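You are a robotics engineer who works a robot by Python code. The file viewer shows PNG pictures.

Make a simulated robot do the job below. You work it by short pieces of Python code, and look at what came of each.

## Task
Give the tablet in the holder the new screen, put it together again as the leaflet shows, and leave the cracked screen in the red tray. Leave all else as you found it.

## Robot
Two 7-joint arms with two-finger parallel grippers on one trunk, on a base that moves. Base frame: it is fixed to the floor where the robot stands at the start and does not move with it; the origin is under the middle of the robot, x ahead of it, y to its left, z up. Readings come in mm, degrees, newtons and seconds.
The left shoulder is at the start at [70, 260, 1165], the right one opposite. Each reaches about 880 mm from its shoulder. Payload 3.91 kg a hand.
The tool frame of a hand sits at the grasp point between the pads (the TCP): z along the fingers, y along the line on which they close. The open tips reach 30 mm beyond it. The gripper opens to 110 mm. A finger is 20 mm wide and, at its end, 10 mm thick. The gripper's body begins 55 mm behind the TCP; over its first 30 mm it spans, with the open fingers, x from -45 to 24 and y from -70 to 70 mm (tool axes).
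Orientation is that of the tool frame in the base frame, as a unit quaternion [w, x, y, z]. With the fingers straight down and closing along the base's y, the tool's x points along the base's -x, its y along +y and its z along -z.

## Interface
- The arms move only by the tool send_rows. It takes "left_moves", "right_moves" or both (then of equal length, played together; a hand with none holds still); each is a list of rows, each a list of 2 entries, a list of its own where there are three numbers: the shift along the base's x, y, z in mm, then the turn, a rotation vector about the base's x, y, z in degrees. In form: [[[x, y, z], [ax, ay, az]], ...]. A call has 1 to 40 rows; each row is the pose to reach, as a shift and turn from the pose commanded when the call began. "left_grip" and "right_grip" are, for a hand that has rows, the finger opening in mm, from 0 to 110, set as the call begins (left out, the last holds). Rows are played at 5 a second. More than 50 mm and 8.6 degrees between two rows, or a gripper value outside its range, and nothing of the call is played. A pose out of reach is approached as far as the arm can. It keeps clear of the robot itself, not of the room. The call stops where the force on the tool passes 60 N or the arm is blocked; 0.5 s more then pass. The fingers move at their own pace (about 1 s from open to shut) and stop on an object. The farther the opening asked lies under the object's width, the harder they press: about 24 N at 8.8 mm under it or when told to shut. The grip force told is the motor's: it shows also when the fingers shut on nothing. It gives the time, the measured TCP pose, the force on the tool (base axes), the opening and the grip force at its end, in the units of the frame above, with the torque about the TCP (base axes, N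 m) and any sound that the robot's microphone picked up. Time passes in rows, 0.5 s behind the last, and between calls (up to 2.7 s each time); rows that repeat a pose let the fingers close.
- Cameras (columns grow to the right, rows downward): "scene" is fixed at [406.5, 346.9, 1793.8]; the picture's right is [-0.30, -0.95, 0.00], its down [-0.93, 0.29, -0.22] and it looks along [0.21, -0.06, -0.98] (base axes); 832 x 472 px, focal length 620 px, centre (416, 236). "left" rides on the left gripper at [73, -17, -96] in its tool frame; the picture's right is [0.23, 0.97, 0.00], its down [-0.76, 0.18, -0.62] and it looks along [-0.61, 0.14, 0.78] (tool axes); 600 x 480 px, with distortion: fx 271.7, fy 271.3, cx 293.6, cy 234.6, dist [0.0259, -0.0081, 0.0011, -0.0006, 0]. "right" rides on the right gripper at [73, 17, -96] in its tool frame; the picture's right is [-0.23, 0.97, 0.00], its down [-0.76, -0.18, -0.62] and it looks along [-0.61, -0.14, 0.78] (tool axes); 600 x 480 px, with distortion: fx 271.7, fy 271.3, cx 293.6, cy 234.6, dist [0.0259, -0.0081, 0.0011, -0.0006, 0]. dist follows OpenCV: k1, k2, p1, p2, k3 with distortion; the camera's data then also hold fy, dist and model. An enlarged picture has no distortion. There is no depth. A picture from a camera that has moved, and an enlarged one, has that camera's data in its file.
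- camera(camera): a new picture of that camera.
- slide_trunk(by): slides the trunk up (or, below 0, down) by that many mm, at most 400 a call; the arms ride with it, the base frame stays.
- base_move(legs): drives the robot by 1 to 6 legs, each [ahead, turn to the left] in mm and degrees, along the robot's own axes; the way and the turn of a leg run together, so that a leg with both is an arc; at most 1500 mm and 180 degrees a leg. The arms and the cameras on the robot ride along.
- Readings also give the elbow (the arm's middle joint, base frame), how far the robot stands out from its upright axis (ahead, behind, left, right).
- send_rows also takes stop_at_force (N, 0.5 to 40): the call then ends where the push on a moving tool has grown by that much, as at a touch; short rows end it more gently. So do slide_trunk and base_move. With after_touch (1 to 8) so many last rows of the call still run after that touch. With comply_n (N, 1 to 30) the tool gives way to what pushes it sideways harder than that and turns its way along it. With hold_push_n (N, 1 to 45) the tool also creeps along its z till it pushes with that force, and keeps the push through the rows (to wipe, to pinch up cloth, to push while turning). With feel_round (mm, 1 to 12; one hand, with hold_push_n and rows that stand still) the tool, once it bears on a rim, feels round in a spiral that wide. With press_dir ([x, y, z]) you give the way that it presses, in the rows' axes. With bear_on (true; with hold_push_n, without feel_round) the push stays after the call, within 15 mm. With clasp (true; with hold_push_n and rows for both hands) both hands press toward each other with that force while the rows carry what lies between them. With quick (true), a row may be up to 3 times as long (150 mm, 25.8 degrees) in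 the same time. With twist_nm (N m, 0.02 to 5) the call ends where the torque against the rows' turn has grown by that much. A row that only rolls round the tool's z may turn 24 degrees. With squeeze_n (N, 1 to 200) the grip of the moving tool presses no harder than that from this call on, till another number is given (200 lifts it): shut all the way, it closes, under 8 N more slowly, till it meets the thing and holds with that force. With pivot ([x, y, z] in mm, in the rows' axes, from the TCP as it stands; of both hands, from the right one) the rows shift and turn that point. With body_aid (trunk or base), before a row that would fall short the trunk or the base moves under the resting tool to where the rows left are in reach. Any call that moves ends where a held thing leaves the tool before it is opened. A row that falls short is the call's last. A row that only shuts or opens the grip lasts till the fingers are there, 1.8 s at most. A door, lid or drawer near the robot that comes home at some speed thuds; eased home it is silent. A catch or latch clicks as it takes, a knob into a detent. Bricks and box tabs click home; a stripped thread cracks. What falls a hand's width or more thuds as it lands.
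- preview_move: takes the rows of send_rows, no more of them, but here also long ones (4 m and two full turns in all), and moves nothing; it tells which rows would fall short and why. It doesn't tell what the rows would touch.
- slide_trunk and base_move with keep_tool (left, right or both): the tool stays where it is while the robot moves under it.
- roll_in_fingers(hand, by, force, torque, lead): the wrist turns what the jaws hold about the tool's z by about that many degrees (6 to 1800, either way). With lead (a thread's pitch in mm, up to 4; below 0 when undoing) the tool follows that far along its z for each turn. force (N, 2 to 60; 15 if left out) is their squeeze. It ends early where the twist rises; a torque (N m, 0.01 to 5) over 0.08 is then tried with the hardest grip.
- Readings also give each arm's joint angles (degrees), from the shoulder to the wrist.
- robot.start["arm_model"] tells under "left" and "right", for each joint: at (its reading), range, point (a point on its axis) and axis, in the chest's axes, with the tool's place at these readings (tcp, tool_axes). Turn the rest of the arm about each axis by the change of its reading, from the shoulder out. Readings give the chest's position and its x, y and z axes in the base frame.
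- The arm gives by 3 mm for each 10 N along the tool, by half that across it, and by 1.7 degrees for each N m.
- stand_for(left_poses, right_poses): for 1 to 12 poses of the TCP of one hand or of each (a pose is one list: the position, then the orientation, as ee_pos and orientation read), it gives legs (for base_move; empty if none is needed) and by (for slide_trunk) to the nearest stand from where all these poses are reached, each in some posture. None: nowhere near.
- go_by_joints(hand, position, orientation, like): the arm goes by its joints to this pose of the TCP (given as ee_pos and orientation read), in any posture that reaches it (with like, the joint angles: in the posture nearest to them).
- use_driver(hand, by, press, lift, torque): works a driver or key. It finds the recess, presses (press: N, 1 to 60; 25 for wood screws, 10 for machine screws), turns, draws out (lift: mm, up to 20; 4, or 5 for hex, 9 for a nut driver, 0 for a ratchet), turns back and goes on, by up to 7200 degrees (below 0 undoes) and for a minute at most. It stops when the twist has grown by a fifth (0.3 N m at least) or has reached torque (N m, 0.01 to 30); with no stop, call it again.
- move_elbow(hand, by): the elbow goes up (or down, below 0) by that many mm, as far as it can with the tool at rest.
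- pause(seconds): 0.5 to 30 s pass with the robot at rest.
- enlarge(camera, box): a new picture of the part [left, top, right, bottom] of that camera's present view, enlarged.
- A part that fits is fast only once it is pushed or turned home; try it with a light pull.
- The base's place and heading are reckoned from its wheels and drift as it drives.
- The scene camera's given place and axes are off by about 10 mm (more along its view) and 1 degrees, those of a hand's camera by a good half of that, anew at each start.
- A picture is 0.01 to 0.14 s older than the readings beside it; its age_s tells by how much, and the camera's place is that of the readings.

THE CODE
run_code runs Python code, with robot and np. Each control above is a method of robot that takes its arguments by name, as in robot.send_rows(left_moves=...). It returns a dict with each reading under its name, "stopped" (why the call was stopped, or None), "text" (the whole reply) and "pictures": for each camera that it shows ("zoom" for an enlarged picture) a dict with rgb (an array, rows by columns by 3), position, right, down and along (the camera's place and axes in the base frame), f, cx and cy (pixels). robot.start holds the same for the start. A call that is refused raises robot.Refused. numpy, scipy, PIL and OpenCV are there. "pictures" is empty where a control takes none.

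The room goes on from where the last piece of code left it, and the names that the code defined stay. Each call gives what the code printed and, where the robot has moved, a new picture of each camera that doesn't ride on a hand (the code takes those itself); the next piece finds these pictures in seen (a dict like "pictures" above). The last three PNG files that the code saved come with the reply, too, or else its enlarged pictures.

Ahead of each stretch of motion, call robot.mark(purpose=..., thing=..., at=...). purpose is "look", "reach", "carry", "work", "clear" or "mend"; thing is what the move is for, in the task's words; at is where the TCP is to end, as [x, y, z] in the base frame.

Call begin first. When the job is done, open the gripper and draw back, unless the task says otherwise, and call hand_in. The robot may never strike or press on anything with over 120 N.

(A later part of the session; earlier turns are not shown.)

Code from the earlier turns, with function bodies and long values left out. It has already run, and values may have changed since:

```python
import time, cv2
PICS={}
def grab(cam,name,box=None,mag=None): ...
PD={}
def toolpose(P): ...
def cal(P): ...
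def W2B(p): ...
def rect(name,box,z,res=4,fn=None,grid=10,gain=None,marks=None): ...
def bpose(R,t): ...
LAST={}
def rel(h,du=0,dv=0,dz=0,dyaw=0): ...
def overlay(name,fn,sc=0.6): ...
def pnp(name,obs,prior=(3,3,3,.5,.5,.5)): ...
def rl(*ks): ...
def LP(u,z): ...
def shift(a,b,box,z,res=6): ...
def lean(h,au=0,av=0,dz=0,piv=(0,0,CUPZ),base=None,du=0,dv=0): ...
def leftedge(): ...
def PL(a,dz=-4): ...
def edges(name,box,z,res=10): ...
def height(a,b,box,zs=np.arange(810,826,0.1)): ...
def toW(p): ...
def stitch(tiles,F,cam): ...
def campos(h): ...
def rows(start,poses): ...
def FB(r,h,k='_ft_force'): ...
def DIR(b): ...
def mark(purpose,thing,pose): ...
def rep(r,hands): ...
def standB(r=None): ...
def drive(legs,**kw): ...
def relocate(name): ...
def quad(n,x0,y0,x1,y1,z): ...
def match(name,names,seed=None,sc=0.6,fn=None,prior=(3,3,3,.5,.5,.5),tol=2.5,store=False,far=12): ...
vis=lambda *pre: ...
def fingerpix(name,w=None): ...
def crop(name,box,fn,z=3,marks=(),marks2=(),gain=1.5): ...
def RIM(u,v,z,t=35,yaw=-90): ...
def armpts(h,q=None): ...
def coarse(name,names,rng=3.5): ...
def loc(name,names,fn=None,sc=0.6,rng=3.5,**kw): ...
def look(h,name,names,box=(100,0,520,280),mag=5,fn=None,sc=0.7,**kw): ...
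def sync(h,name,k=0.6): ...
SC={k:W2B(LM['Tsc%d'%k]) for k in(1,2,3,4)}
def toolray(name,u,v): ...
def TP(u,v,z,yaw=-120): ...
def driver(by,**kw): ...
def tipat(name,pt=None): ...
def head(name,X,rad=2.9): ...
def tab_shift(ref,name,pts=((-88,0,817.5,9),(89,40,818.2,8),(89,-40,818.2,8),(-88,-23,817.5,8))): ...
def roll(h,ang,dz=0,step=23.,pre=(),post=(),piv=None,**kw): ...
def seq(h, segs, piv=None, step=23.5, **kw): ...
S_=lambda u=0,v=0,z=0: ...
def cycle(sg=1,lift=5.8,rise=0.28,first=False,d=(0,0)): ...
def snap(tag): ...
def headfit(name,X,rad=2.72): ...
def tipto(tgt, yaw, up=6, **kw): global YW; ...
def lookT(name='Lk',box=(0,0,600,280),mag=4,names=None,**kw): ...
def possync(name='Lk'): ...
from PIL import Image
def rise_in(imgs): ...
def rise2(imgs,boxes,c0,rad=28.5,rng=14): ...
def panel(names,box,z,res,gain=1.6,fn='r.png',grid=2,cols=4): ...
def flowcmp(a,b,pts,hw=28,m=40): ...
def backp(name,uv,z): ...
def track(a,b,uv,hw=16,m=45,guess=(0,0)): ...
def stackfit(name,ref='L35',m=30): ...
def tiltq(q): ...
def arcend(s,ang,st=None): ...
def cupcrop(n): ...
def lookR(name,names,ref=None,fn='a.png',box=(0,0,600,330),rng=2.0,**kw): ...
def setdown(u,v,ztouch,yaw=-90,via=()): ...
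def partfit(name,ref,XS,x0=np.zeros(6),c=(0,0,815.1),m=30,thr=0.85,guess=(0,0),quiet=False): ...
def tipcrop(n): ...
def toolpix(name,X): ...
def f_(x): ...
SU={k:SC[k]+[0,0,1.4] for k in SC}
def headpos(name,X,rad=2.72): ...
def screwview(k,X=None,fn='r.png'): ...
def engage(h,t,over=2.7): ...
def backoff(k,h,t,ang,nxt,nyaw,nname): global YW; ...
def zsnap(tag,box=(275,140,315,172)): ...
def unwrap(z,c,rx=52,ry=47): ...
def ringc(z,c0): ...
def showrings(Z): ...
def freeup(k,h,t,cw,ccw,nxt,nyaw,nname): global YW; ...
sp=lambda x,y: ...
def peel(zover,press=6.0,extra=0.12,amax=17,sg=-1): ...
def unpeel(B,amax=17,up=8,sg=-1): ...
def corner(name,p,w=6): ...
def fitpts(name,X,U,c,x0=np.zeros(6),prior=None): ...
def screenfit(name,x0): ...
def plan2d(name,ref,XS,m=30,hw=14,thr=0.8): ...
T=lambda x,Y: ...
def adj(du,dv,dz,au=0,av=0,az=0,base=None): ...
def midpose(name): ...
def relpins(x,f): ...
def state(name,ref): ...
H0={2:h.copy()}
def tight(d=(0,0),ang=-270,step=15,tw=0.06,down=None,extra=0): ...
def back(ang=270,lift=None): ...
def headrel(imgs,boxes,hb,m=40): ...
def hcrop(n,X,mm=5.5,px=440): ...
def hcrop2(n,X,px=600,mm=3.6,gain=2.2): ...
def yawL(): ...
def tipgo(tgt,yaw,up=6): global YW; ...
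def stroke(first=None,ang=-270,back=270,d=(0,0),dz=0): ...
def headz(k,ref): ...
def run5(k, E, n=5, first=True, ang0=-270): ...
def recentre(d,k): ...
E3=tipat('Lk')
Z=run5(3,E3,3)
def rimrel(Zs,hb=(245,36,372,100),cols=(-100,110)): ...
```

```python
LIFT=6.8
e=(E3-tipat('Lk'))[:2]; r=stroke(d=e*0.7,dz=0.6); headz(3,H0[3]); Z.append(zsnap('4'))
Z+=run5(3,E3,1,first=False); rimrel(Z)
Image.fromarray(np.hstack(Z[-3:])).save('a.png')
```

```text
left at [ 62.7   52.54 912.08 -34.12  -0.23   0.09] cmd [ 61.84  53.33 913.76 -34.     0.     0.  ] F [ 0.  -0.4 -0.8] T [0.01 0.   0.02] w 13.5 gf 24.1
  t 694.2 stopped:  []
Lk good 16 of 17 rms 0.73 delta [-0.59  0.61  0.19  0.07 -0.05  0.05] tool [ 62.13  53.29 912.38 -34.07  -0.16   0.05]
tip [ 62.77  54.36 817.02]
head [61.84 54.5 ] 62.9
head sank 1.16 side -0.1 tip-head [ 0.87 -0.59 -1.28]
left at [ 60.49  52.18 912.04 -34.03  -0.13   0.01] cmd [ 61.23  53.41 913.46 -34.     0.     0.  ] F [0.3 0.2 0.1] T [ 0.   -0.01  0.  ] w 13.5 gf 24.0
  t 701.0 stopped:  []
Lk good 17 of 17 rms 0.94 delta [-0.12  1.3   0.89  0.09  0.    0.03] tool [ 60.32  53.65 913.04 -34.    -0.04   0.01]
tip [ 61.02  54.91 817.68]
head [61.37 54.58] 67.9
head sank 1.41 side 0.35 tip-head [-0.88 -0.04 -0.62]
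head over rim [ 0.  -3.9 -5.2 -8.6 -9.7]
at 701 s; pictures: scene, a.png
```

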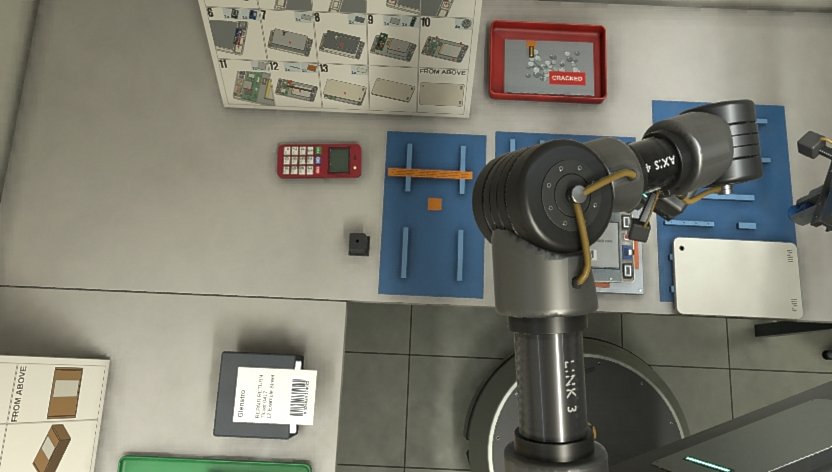

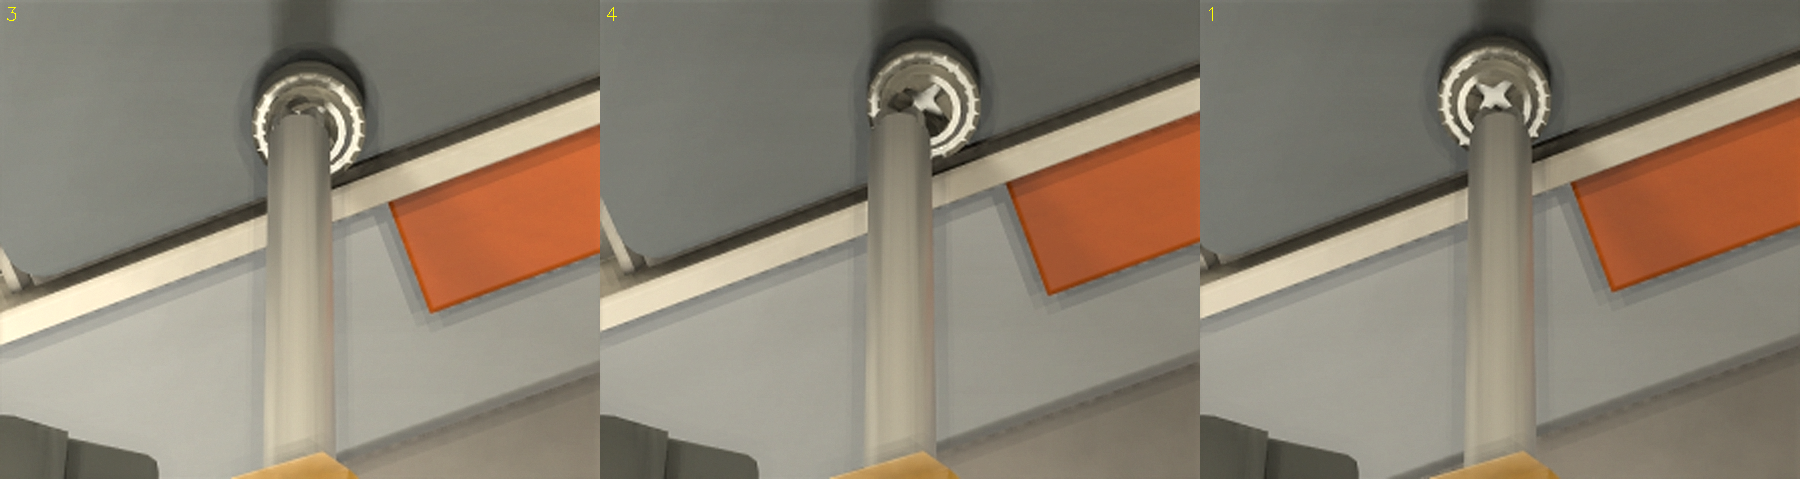

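```python
mark('work','screw (far right)',rel('left',0,0,-LIFT))
a=tight((0.28,-0.05),step=8.5,tw=0.04,extra=0.0)
print(LAST['stopped'],LAST['left_ft_torque'],LAST.get('heard'))
z0=zsnap('6'); Image.fromarray(z0).save('a.png')
```

```text
left at [ 63.04  56.44 908.74 149.28   0.02  -0.1 ] cmd [ 63.04  56.44 908.74 149.28   0.02  -0.1 ] F [-0.1 -2.4  0.5] T [-0.16  0.01  0.  ] w 13.5 gf 23.9
  t 707.9 stopped: stopped in row 25 (left hand): the torque grew by the amount asked; the commanded pose is now the measured one []
turned -176.7
stopped in row 25 (left hand): the torque grew by the amount asked; the commanded pose is now the measured one [0.06, 0.15, 0.0] None
at 708 s; pictures: scene, a.png
```

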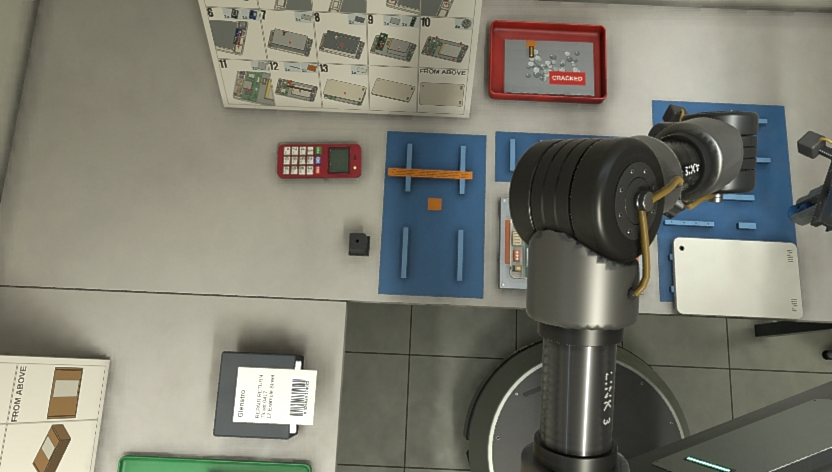

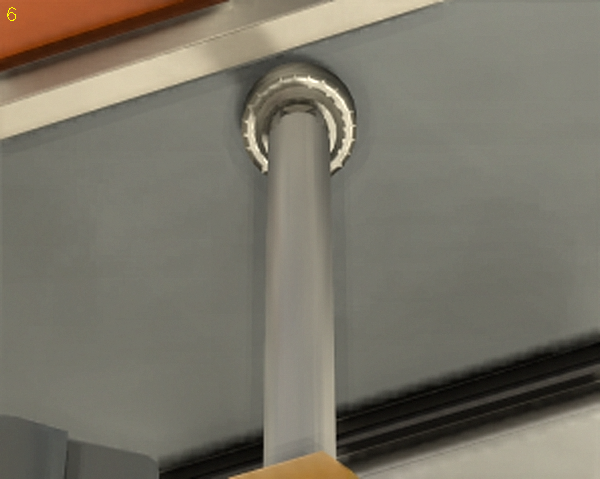

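```python
mark('clear','screw (far right)',rel('left',0,0,3))
r=seq('left',[S_(0,-0.7,0),('r',3.5,0.4,6),S_(z=1.4),S_(z=1.5)])
Image.fromarray(np.hstack([z0,zsnap('out')])).save('a.png')
lookT(names=['oNR','oFR','hFR','hNR','B_NR','rB4a','rB4b','rB4c','rB4d','rB3a','rB3b','rB3c','rB3d','C_NL','r1c','r1d','r2c','r2d','s1','s2','oFL','rB2a','rB2c','hFL','oNL'],fn='b.png')
rect('S10',(-63,49,-53,59),819.1,50,'r.png',grid=2)
```

```text
left at [ 62.66  57.62 911.43 152.79   0.22   0.03] cmd [ 62.95  55.78 912.04 152.78   0.03  -0.1 ] F [ 0.2  0.2 -0.2] T [-0.   -0.02 -0.02] w 13.5 gf 24.2
  t 709.2 stopped:  []
Lk good 14 of 16 rms 0.92 delta [-0.43 -1.26  1.39  0.08 -0.02 -0.  ] tool [ 62.26  56.5  912.72 152.79   0.3    0.01]
tip [ 61.7   55.59 817.35]
at 709 s; pictures: scene, a.png, b.png, r.png
```

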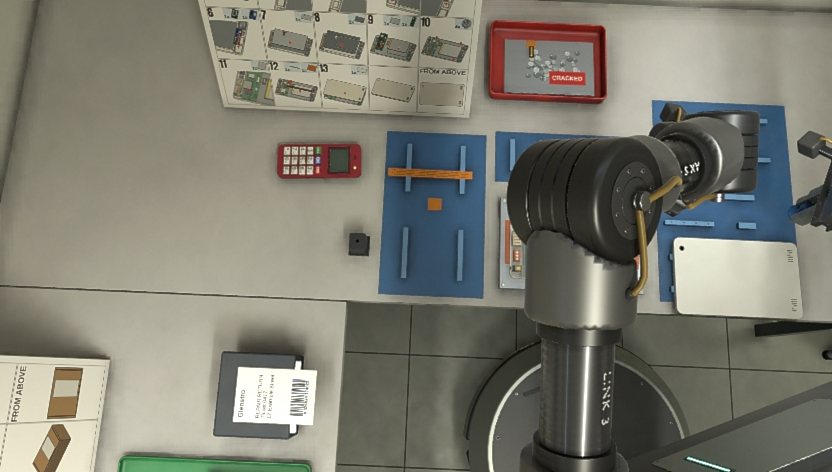

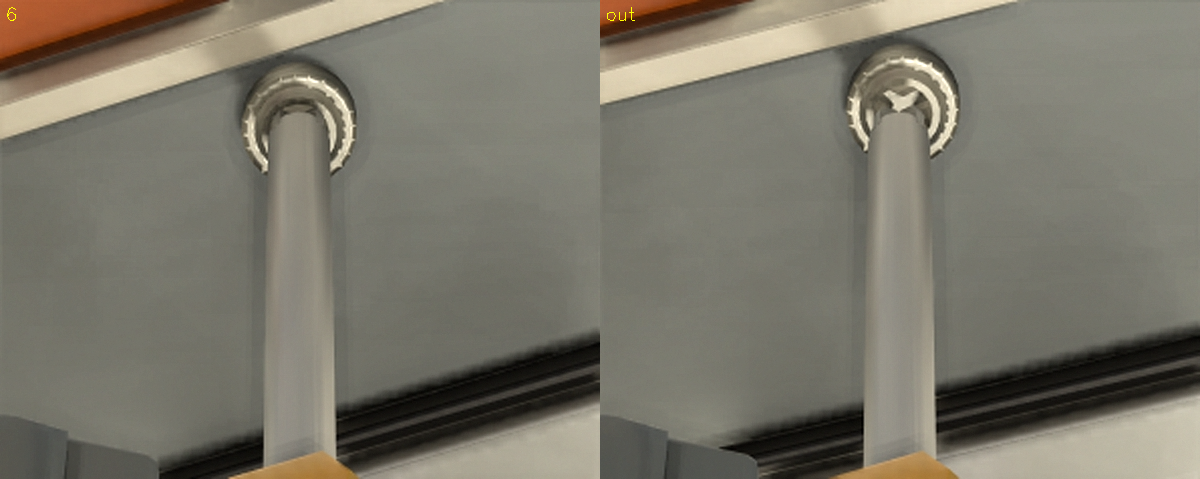

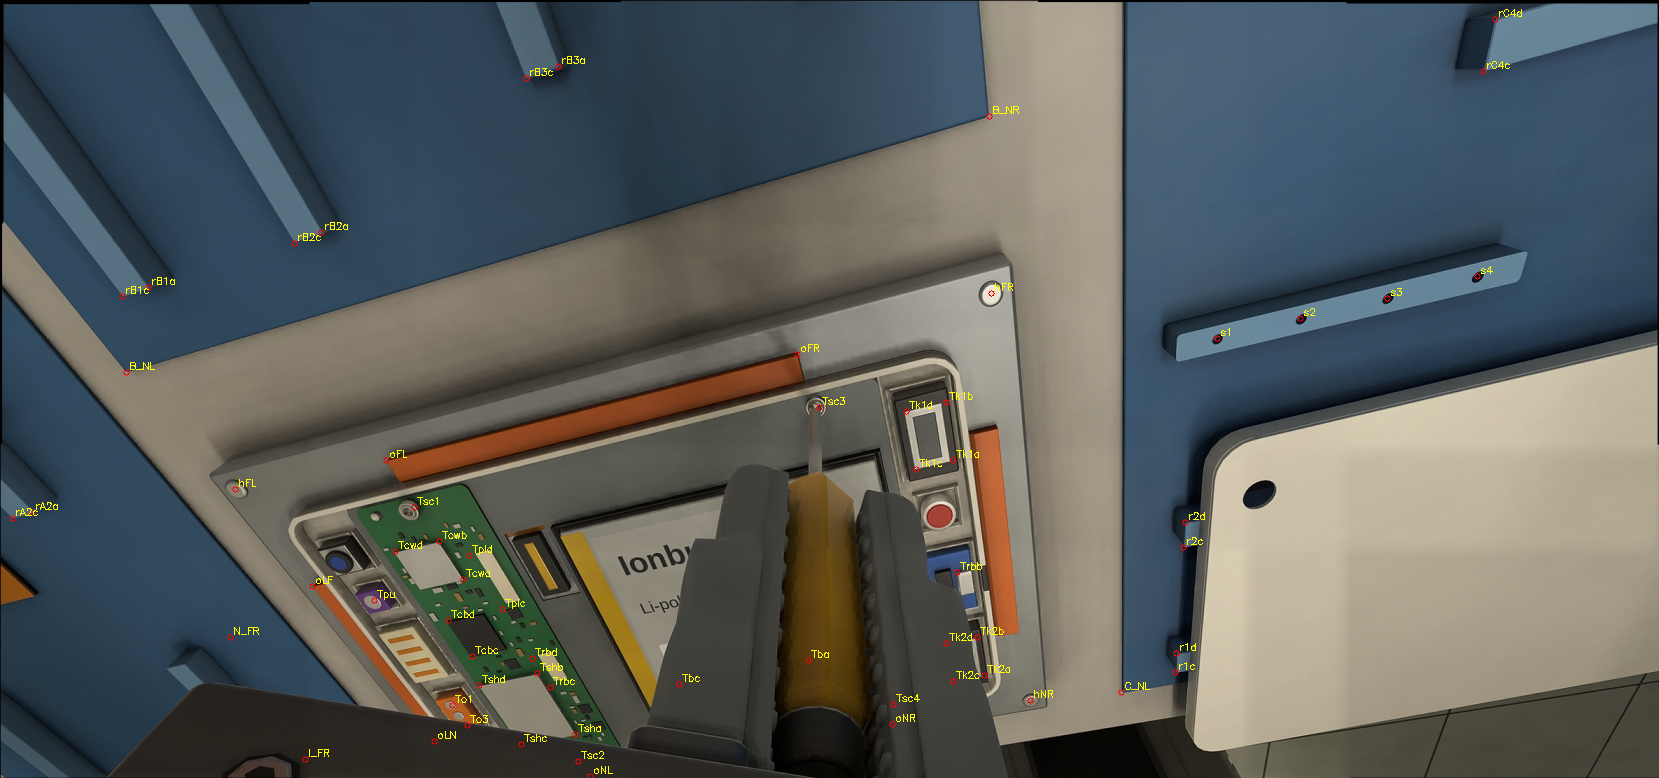

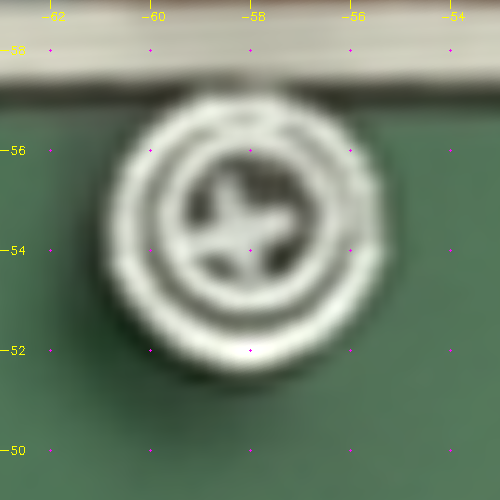

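```python
possync()
X=SU[1]+[-0.7,0.1,2.6]; mark('reach','screw (far left)',TP(*X,-45))
r=tipgo(X,-45,up=7)
SCR=['oFL','hFL','oLF','oLN','B_NL','rA2a','rA2c','rA2b','rA2d','rB1a','rB1c','A_FR','B_FL','oNL','oFR','hNL','oNR','hFR','rB2a','rB2c']
lookT(fn='a.png'); h=headpos('Lk',SU[1]); h,t=screwview(1,h)
Z=[zsnap('hover')]; Image.fromarray(Z[0]).save('b.png')
```

```text
left at [-58.64  52.94 917.35 -44.93  -0.31   0.01] cmd [-59.21  53.56 917.08 -45.     0.     0.  ] F [ 0.6  1.  -0.5] T [-0.01 -0.03  0.  ] w 13.5 gf 23.7
  t 712.1 stopped:  []
[105.7, 6.0, -111.4, 98.3, -68.3, 13.0, 114.8] [300.0, -60.0]
Lk good 14 of 15 rms 0.45 delta [-0.72 -0.64 -0.13 -0.08 -0.03 -0.06] tool [-59.26  52.12 917.14 -44.99  -0.4   -0.01]
tip [-58.28  52.63 821.77]
head [-58.09  54.91] 92.4
head [-58.09  54.91] 92.4
head - tip [ 0.19  2.27 -2.65]
at 712 s; pictures: scene, a.png, r.png, b.png
```

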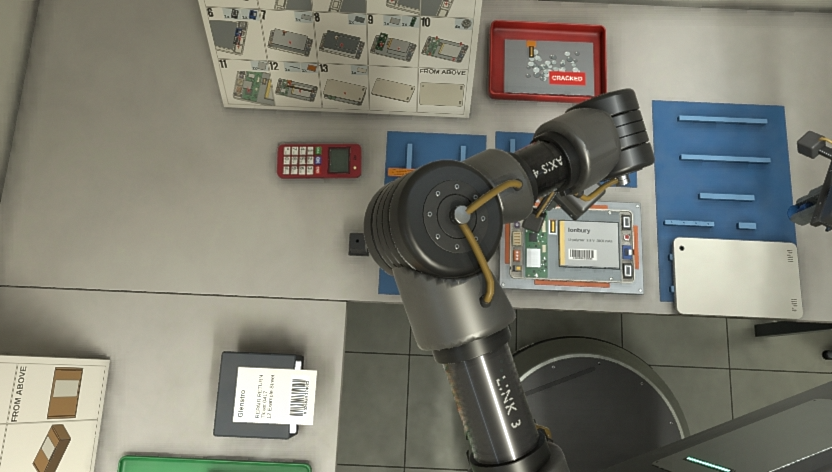

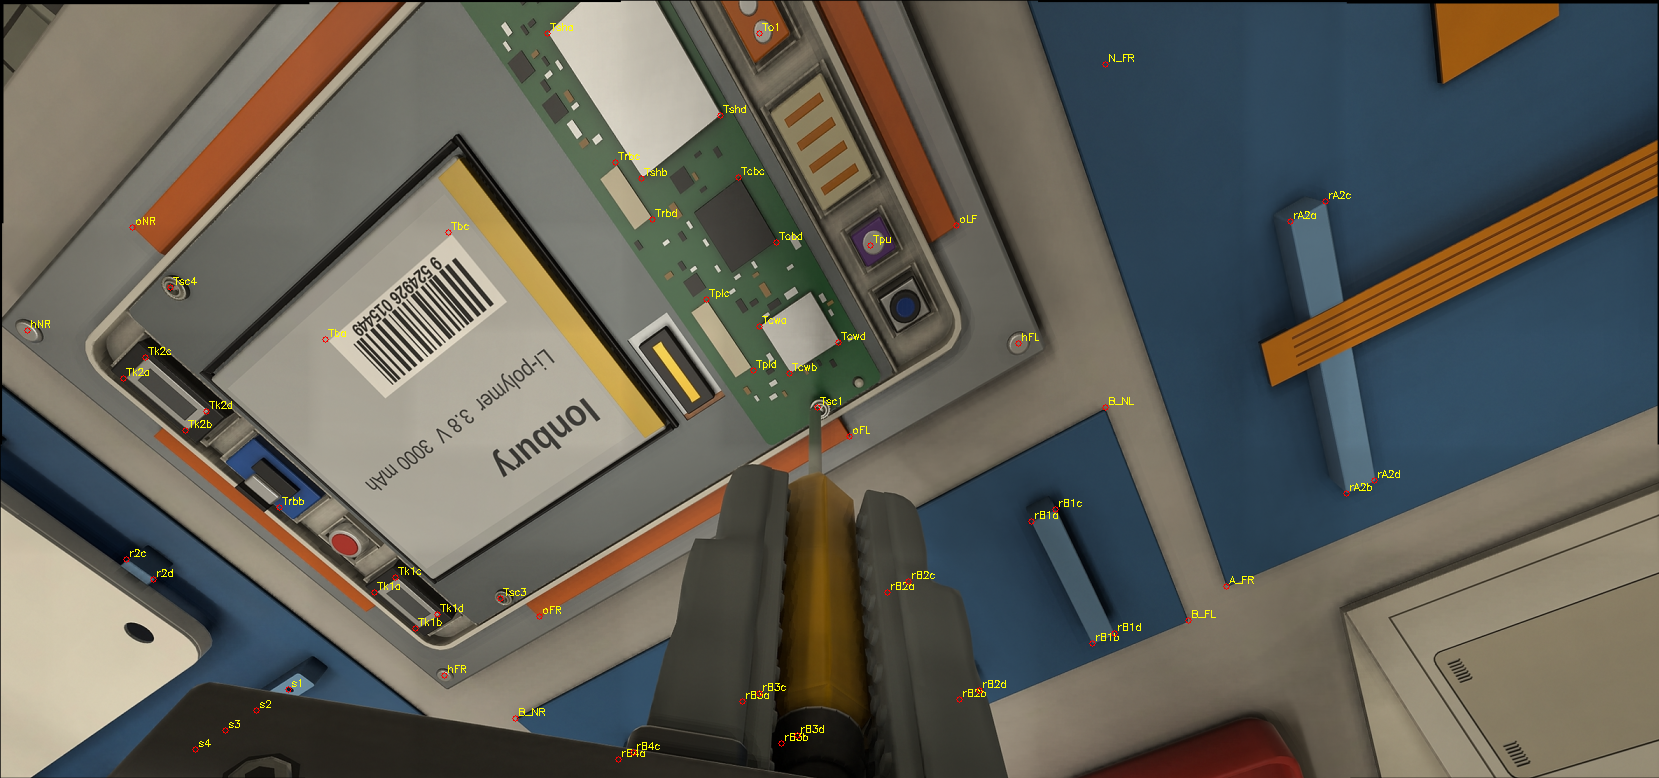

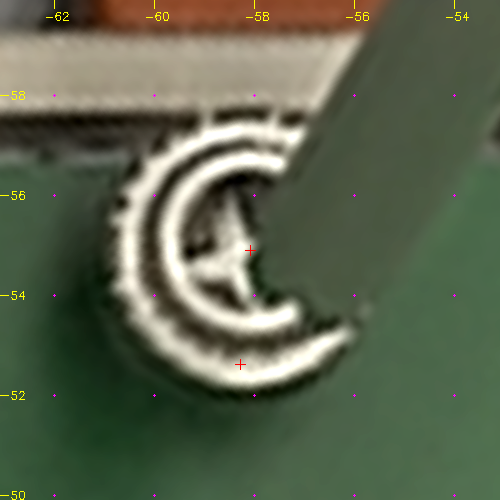

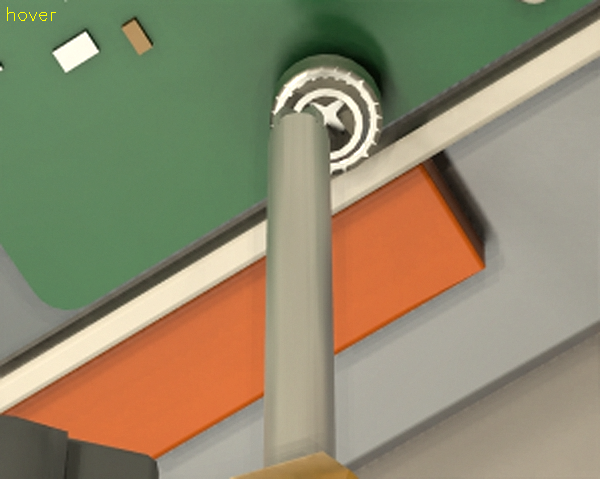

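```python
H0[1]=h.copy(); aim=h+[-0.3,-0.25,0]; possync(); d=aim-t
mark('work','screw (far left)',rel('left',d[0],d[1],-8))
r=seq('left',[S_(d[0]*.7,d[1]*.7,-0.6),S_(d[0]*.3,d[1]*.3,d[2]+0.9)])
lookT(); t=tipat('Lk'); print((aim-t).round(2)); possync(); d=aim-t
if np.hypot(*d[:2])<1.2:
    D=-d[2]+1.6+3.9
    r=seq('left',[S_(d[0]*.8,d[1]*.8,-D*.1),S_(z=-D*.3),S_(z=-D*.35),S_(z=-D*.25)])
    lookT(); dep=H0[1][2]-tipat('Lk')[2]; print('depth',round(dep,2),(tipat('Lk')-H0[1]).round(2))
Image.fromarray(zsnap('in')).save('a.png')
```

```text
left at [-58.94  55.36 914.01 -45.01  -0.27  -0.01] cmd [-59.34  53.49 914.78 -45.     0.     0.  ] F [-0.1 -0.9 -0.5] T [ 0.   -0.03  0.01] w 13.5 gf 23.7
  t 712.8 stopped:  []
Lk good 14 of 15 rms 0.5 delta [-0.37 -0.93  0.78 -0.12 -0.02  0.01] tool [-59.28  54.24 914.68 -45.    -0.39  -0.03]
tip [-58.28  54.77 819.31]
[-0.11 -0.12 -0.19]
left at [-59.18  54.15 911.76 -45.05  -0.29   0.02] cmd [-59.32  53.51 908.98 -45.     0.     0.  ] F [-0.2 -0.6  7.6] T [-0.11  0.05 -0.01] w 13.5 gf 24.4
  t 713.8 stopped:  []
Lk good 14 of 15 rms 0.51 delta [-0.04 -0.27  0.44  0.04  0.08  0.02] tool [-59.37  53.96 912.19 -45.02  -0.26   0.1 ]
tip [-58.58  54.71 816.82]
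depth 2.3 [-0.5 -0.2 -2.3]
at 714 s; pictures: scene, a.png
```

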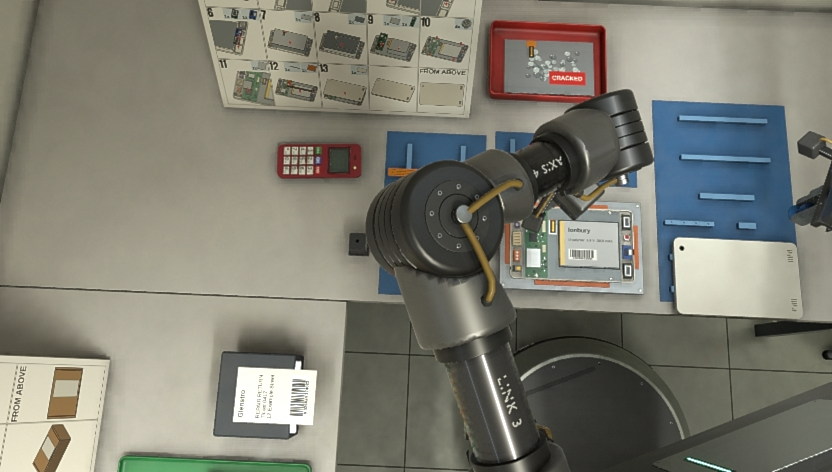

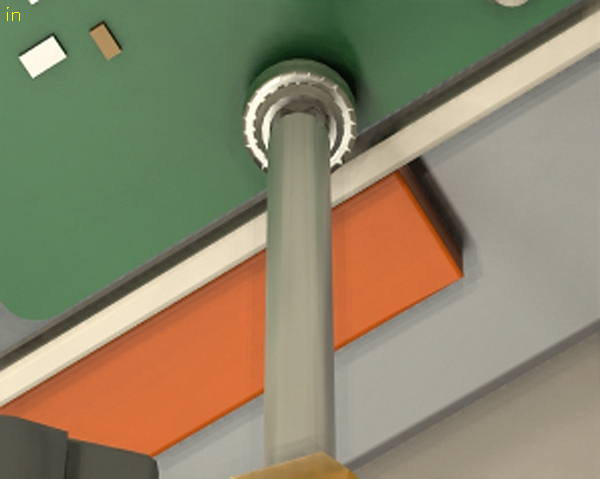

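```python
LIFT=6.6
E1=tipat('Lk'); Z=run5(1,E1,5)
import io,contextlib
def boardrel(Zs):
    g=[];
    for z in Zs:
        z=z.copy(); g.append(z)
    return g
Image.fromarray(np.vstack([np.hstack(Z[:3]),np.hstack((Z[3:]+[Z[0]*0]*3)[:3])])).save('a.png')
```

```text
left at [-58.02  53.99 913.75 -45.02  -0.33  -0.16] cmd [-59.32  53.51 915.28 -45.     0.     0.  ] F [-0.3 -0.3 -0.2] T [ 0.03 -0.02 -0.02] w 13.5 gf 24.3
  t 719.9 stopped:  []
Lk good 14 of 15 rms 0.5 delta [-1.2   0.2   1.2   0.04  0.07 -0.05] tool [-59.28  54.21 914.94 -45.07  -0.3   -0.09]
tip [-58.17  54.89 819.57]
head [-57.99  55.14] 101.8
head sank -0.65 side 0.05 tip-head [-0.08 -0.02  0.45]
left at [-58.45  54.08 914.71 -45.13  -0.17   0.  ] cmd [-59.57  53.4  914.98 -45.     0.     0.  ] F [ 0.3  0.1 -0.5] T [-0.03 -0.    0.01] w 13.5 gf 24.4
  t 726.7 stopped:  []
Lk good 14 of 15 rms 0.54 delta [-0.6  -0.06  0.16 -0.06  0.05  0.12] tool [-59.27  54.   914.77 -45.02  -0.23   0.06]
tip [-58.4   54.79 819.4 ]
head [-58.1   54.98] 102.3
head sank -0.13 side 0.05 tip-head [-0.32 -0.12  0.28]
left at [-59.63  54.31 914.41 -45.07  -0.28  -0.17] cmd [-59.57  53.4  914.68 -45.     0.     0.  ] F [0.3 1.  0.7] T [ 0.01  0.01 -0.02] w 13.5 gf 24.1
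  t 733.3 stopped:  []
Lk good 14 of 16 rms 0.51 delta [-0.26  0.31 -0.   -0.    0.02  0.07] tool [-59.99  54.67 914.4  -45.    -0.28  -0.15]
tip [-58.78  55.37 819.03]
head [-58.11  54.87] 102.1
head sank 0.13 side -0.0 tip-head [-0.7   0.47 -0.09]
left at [-59.38  53.39 912.64 -45.07  -0.2   -0.1 ] cmd [-59.44  53.   914.38 -45.     0.     0.  ] F [ 0.6 -0.3 -0.4] T [-0.02  0.05  0.03] w 13.5 gf 24.6
  t 739.9 stopped:  []
Lk good 14 of 15 rms 0.53 delta [ 0.44  0.82  1.86 -0.06  0.19 -0.17] tool [-59.07  53.98 914.3  -45.25  -0.27   0.09]
tip [-58.26  54.7  818.93]
head [-58.21  54.81] 106.5
head sank 0.39 side 0.05 tip-head [-0.17 -0.21 -0.19]
left at [-59.41  54.14 913.66 -44.76  -0.19   0.05] cmd [-59.64  53.01 914.08 -45.     0.     0.  ] F [ 0.4  0.4 -1.1] T [0.03 0.   0.03] w 13.5 gf 24.3
  t 746.7 stopped:  []
Lk good 14 of 15 rms 0.53 delta [ 0.08 -0.37  0.64 -0.07  0.03 -0.01] tool [-59.37  53.64 914.19 -44.77  -0.26   0.08]
tip [-58.55  54.38 818.82]
head [-58.27  54.61] 99.7
head sank 0.91 side 0.0 tip-head [-0.46 -0.53 -0.3 ]
at 747 s; pictures: scene, a.png
```

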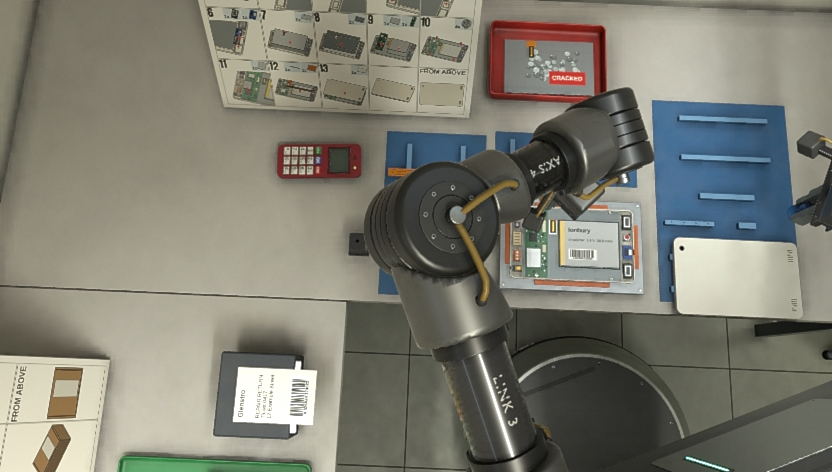

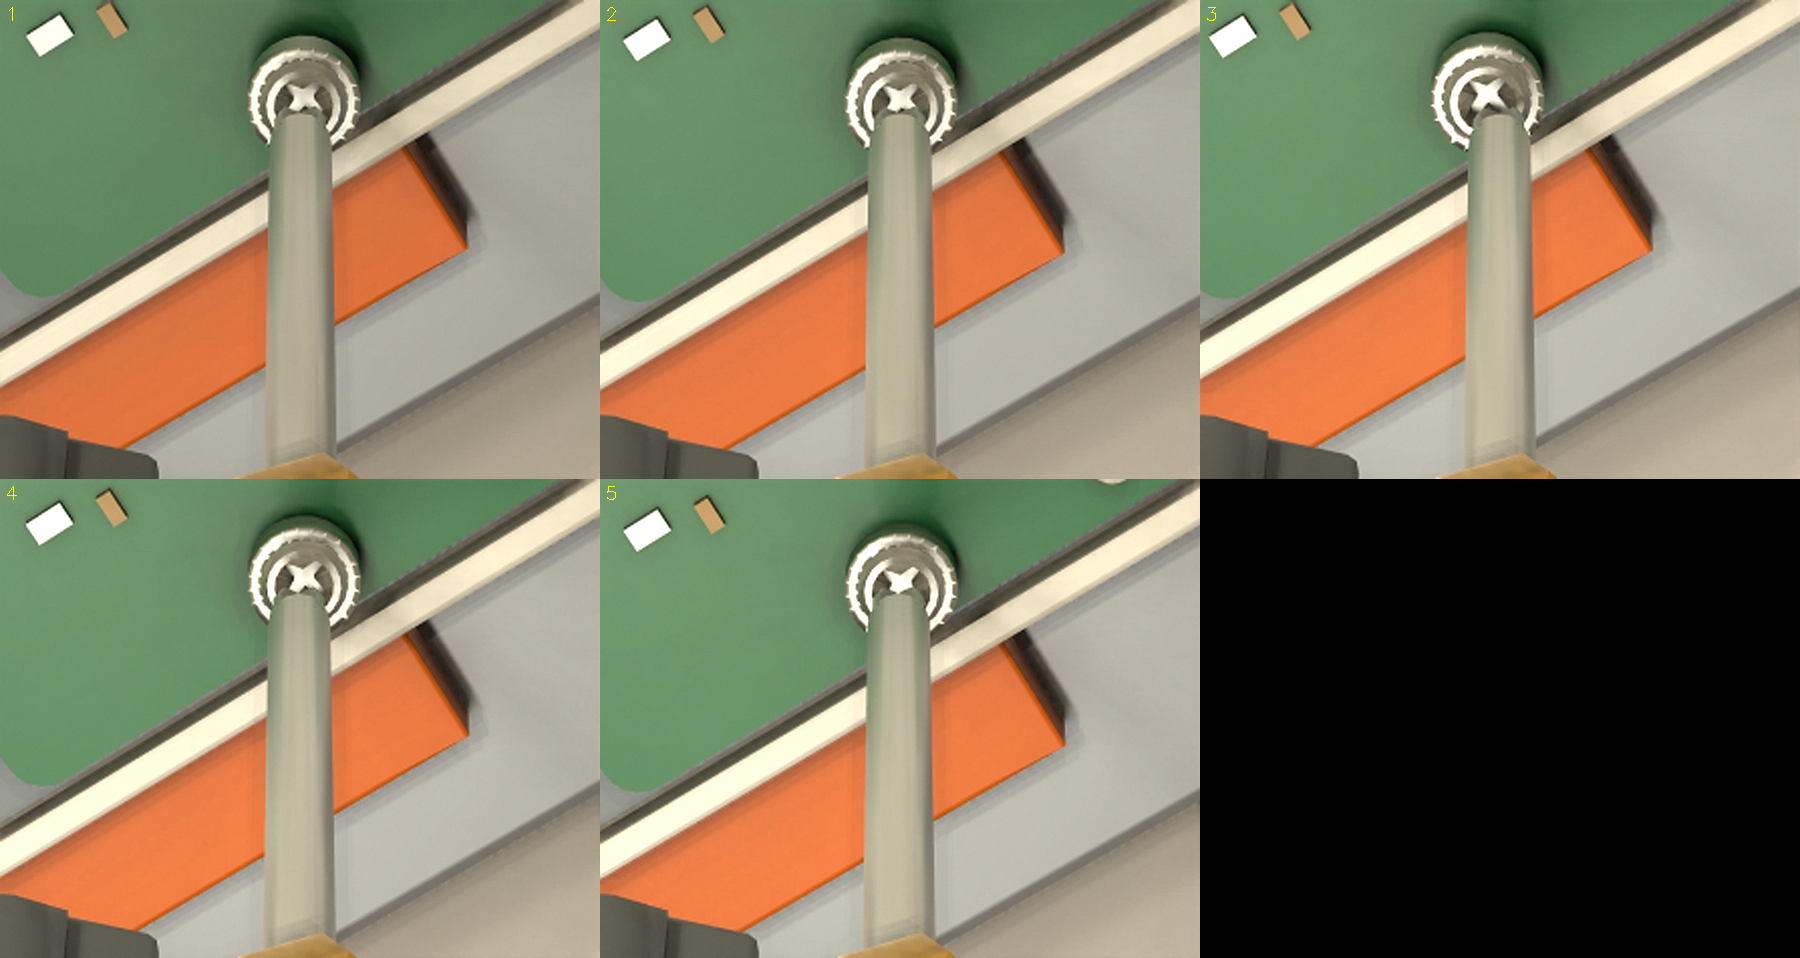

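```python
o=headrel(Z,[(20,2,135,62)],(242,28,368,96),m=24)
P=grab('left','L47',box=[215,70,375,200],mag=6); P['w']=13.5; PD['L47']=PD['Lk'].copy()
a=tight((0.05,0.2),step=8.5,tw=0.04,extra=0.0)
print(LAST['stopped'],LAST['left_ft_torque'],LAST.get('heard'))
z0=zsnap('6'); Image.fromarray(z0).save('a.png')
lookT(names=SCR+['rB3a','rB3c','rB3b','rB3d','rB2b','rB2d','rB1b','rB1d'],fn='b.png')
P=grab('left','L48',box=[215,70,375,220],mag=6); P['w']=13.5; PD['L48']=PD['Lk'].copy()
```

```text
[[0.0, 0.0]] head [0. 0.] 1.0 rel [0. 0.]
[[-3.0, 4.6]] head [-2.8  2. ] 0.98 rel [ 0.2 -2.6]
[[-17.0, 1.2]] head [-16.4  -3.2] 0.94 rel [ 0.6 -4.4]
[[-0.2, 9.4]] head [0.2 1.2] 0.95 rel [ 0.4 -8.2]
[[-2.6, 16.0]] head [-2.4  7.4] 0.91 rel [ 0.2 -8.6]
left at [-56.28  57.69 909.83 153.67   0.18  -0.13] cmd [-56.28  57.69 909.83 153.67   0.18  -0.13] F [-0.1 -0.3 -0.6] T [-0.01  0.01 -0.01] w 13.5 gf 24.2
  t 755.5 stopped: stopped in row 25 (left hand): the torque grew by the amount asked; the commanded pose is now the measured one []
turned -161.6
stopped in row 25 (left hand): the torque grew by the amount asked; the commanded pose is now the measured one [0.01, 0.01, -0.01] None
Lk good 16 of 16 rms 1.0 delta [-1.07 -1.24  0.56  0.04  0.11  0.03] tool [-57.49  56.5  910.38 153.7    0.22  -0.02]
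tip [-57.98  55.46 815.01]
at 755 s; pictures: scene, a.png, b.png
```

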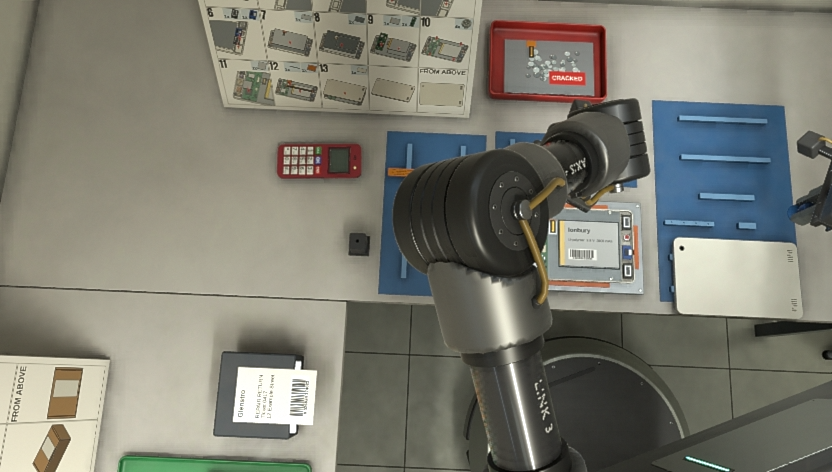

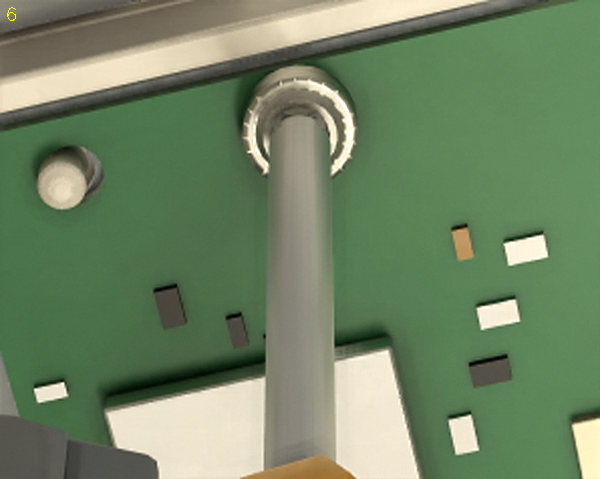

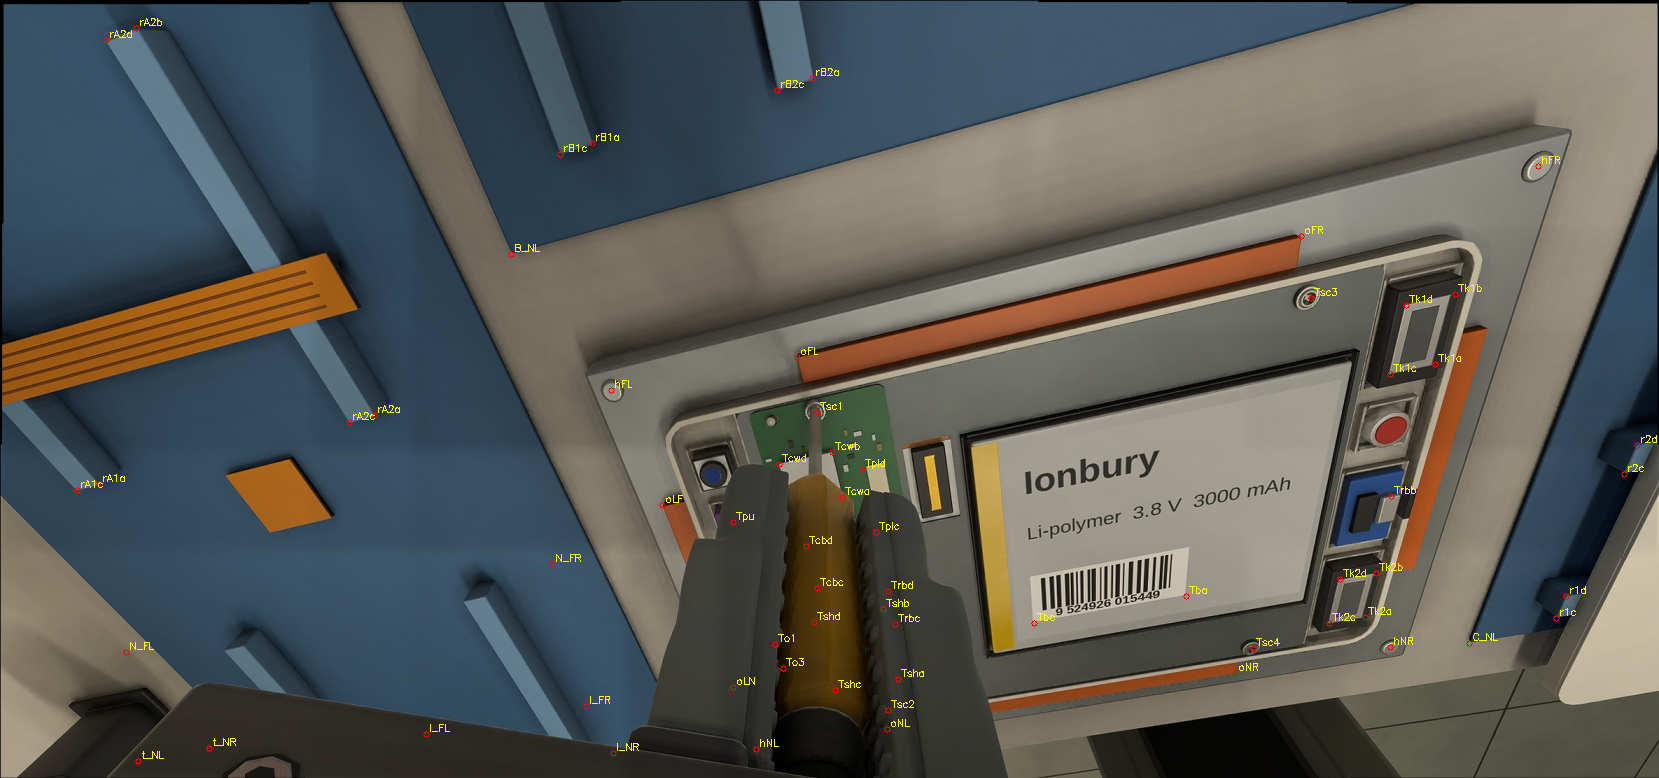

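```python
def blob(n,X,z,rad=2.2,res=40):
    im=rect(n,(X[0]-rad,X[1]-rad,X[0]+rad,X[1]+rad),z,res).astype(np.float32); g=im[...,0]
    lo,hi=np.percentile(g,25),np.percentile(g,96); m=(g>(lo+hi)/2).astype(np.uint8)
    k,lab,st,ce=cv2.connectedComponentsWithStats(m); j=1+np.argmin([np.hypot(*(c-rad*res))+(1e3 if s[4]<1200 else 0) for c,s in zip(ce[1:],st[1:])])
    return np.array([X[0]-rad+ce[j][0]/res,X[1]+rad-ce[j][1]/res]),st[j][4]/res**2,im
sets={'old':[('L21',0),('L22',0),('L23',0),('L27',0)],'new':[('L47',0.18),('L48',0)]}
ims=[]
for nm,L in sets.items():
    A=[];b=[]
    for n,up in L:
        h=headpos(n,SC[1]+[-0.3,0,0]); C=W2B(cal(PICS[n])['position']); w=(h[:2]-C[:2])/(C[2]-h[2])
        off=h[:2]-SC[1][:2]; r1,a1,im=blob(n,np.array([-48.75,46.1])+off,816.7); ims.append(im)
        r2,a2,im=blob(n,np.array([-50.8,43.1])+off,816.7); ims.append(im)
        d=h[:2]-(r1+r2)/2; print(n,d.round(2),w.round(2),round(a1,2),round(a2,2))
        A+=[[1,0,w[0]],[0,1,w[1]]]; b+=list(d-up*w)
    x,res,_,_=np.linalg.lstsq(np.array(A),np.array(b),rcond=None); print(nm,x.round(3),(np.array(A)@x-b).round(2))
Image.fromarray(np.vstack([np.hstack(ims[0::2]),np.hstack(ims[1::2])]).astype(np.uint8)).save('a.png')
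```

```text
head [-57.58  54.65] 142.4
L21 [-7.96 10.05] [ 0.34 -0.1 ] 2.39 2.41
head [-57.44  54.91] 94.2
L22 [-7.72 10.12] [0.02 0.39] 2.42 2.43
head [-58.51  54.46] 92.8
L23 [-7.83  9.97] [-0.38  0.02] 2.41 2.46
head [-57.55  54.72] 88.2
L27 [-7.73 10.08] [-0.39  0.02] 2.45 2.42
old [-7.82 10.06 -0.09] [ 0.11  0.02 -0.1  -0.1   0.05  0.09 -0.06 -0.02]
head [-57.99  55.07] 121.7
L47 [-8.32 10.18] [0.21 0.33] 2.43 2.42
head [-58.21  54.87] 97.3
L48 [-8.49 10.17] [-0.09 -0.38] 2.4 2.4
new [-8.42 10.15  0.  ] [-0.06  0.03  0.06 -0.03]
at 755 s; pictures: a.png
```

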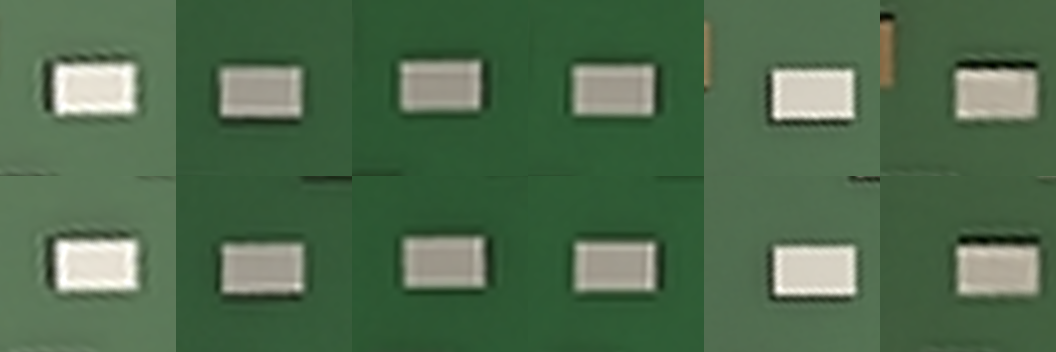

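```python
r=seq('left',[S_(z=-1.6),S_(z=-1.6),('r',-35,-0.04,8)],twist_nm=0.06)
print(r['left_ft_torque'],r.get('heard'))
z0=zsnap('7')
mark('clear','screw (far left)',rel('left',0,0,6))
up=3.0 if r['stopped'] else 6.0
r=seq('left',[('r',4.5,up*0.2,6),S_(z=up*0.4),S_(z=up*0.4)])
Image.fromarray(np.hstack([z0,zsnap('out')])).save('a.png')
lookT(names=SCR+['rB3a','rB3c','rB3b','rB3d','rB2b','rB2d','rB1b','rB1d'],fn='b.png')
print(bpose(*toolpose(PICS['L31'])),bpose(*toolpose(PICS['L32'])),bpose(*toolpose(PICS['L20'])))
```

```text
left at [-55.47  57.08 909.57 118.91   0.19  -0.17] cmd [-55.56  57.14 906.59 118.67   0.08  -0.21] F [-0.3 -0.2  6.1] T [0.01 0.01 0.03] w 13.5 gf 24.1
  t 758.1 stopped:  []
[0.01, -0.01, 0.03] None
left at [-55.99  56.66 912.13 122.71  -0.08  -0.16] cmd [-55.64  57.23 912.59 123.17   0.09  -0.2 ] F [ 0.2 -0.  -0.5] T [ 0.01 -0.05  0.03] w 13.5 gf 23.7
  t 759.4 stopped:  []
Lk good 18 of 19 rms 0.91 delta [-0.87 -0.56  1.32  0.12  0.02  0.06] tool [-56.84  56.25 913.36 122.77   0.04  -0.14]
tip [-57.79  55.39 817.99]
[-344.98  -14.13  942.46  -60.31    0.16   -0.53] [-344.22  -13.7   896.38  -60.31    0.49   -0.46] [-344.88  -14.83  895.52  -60.33   -0.02   -0.38]
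at 759 s; pictures: scene, a.png, b.png
```

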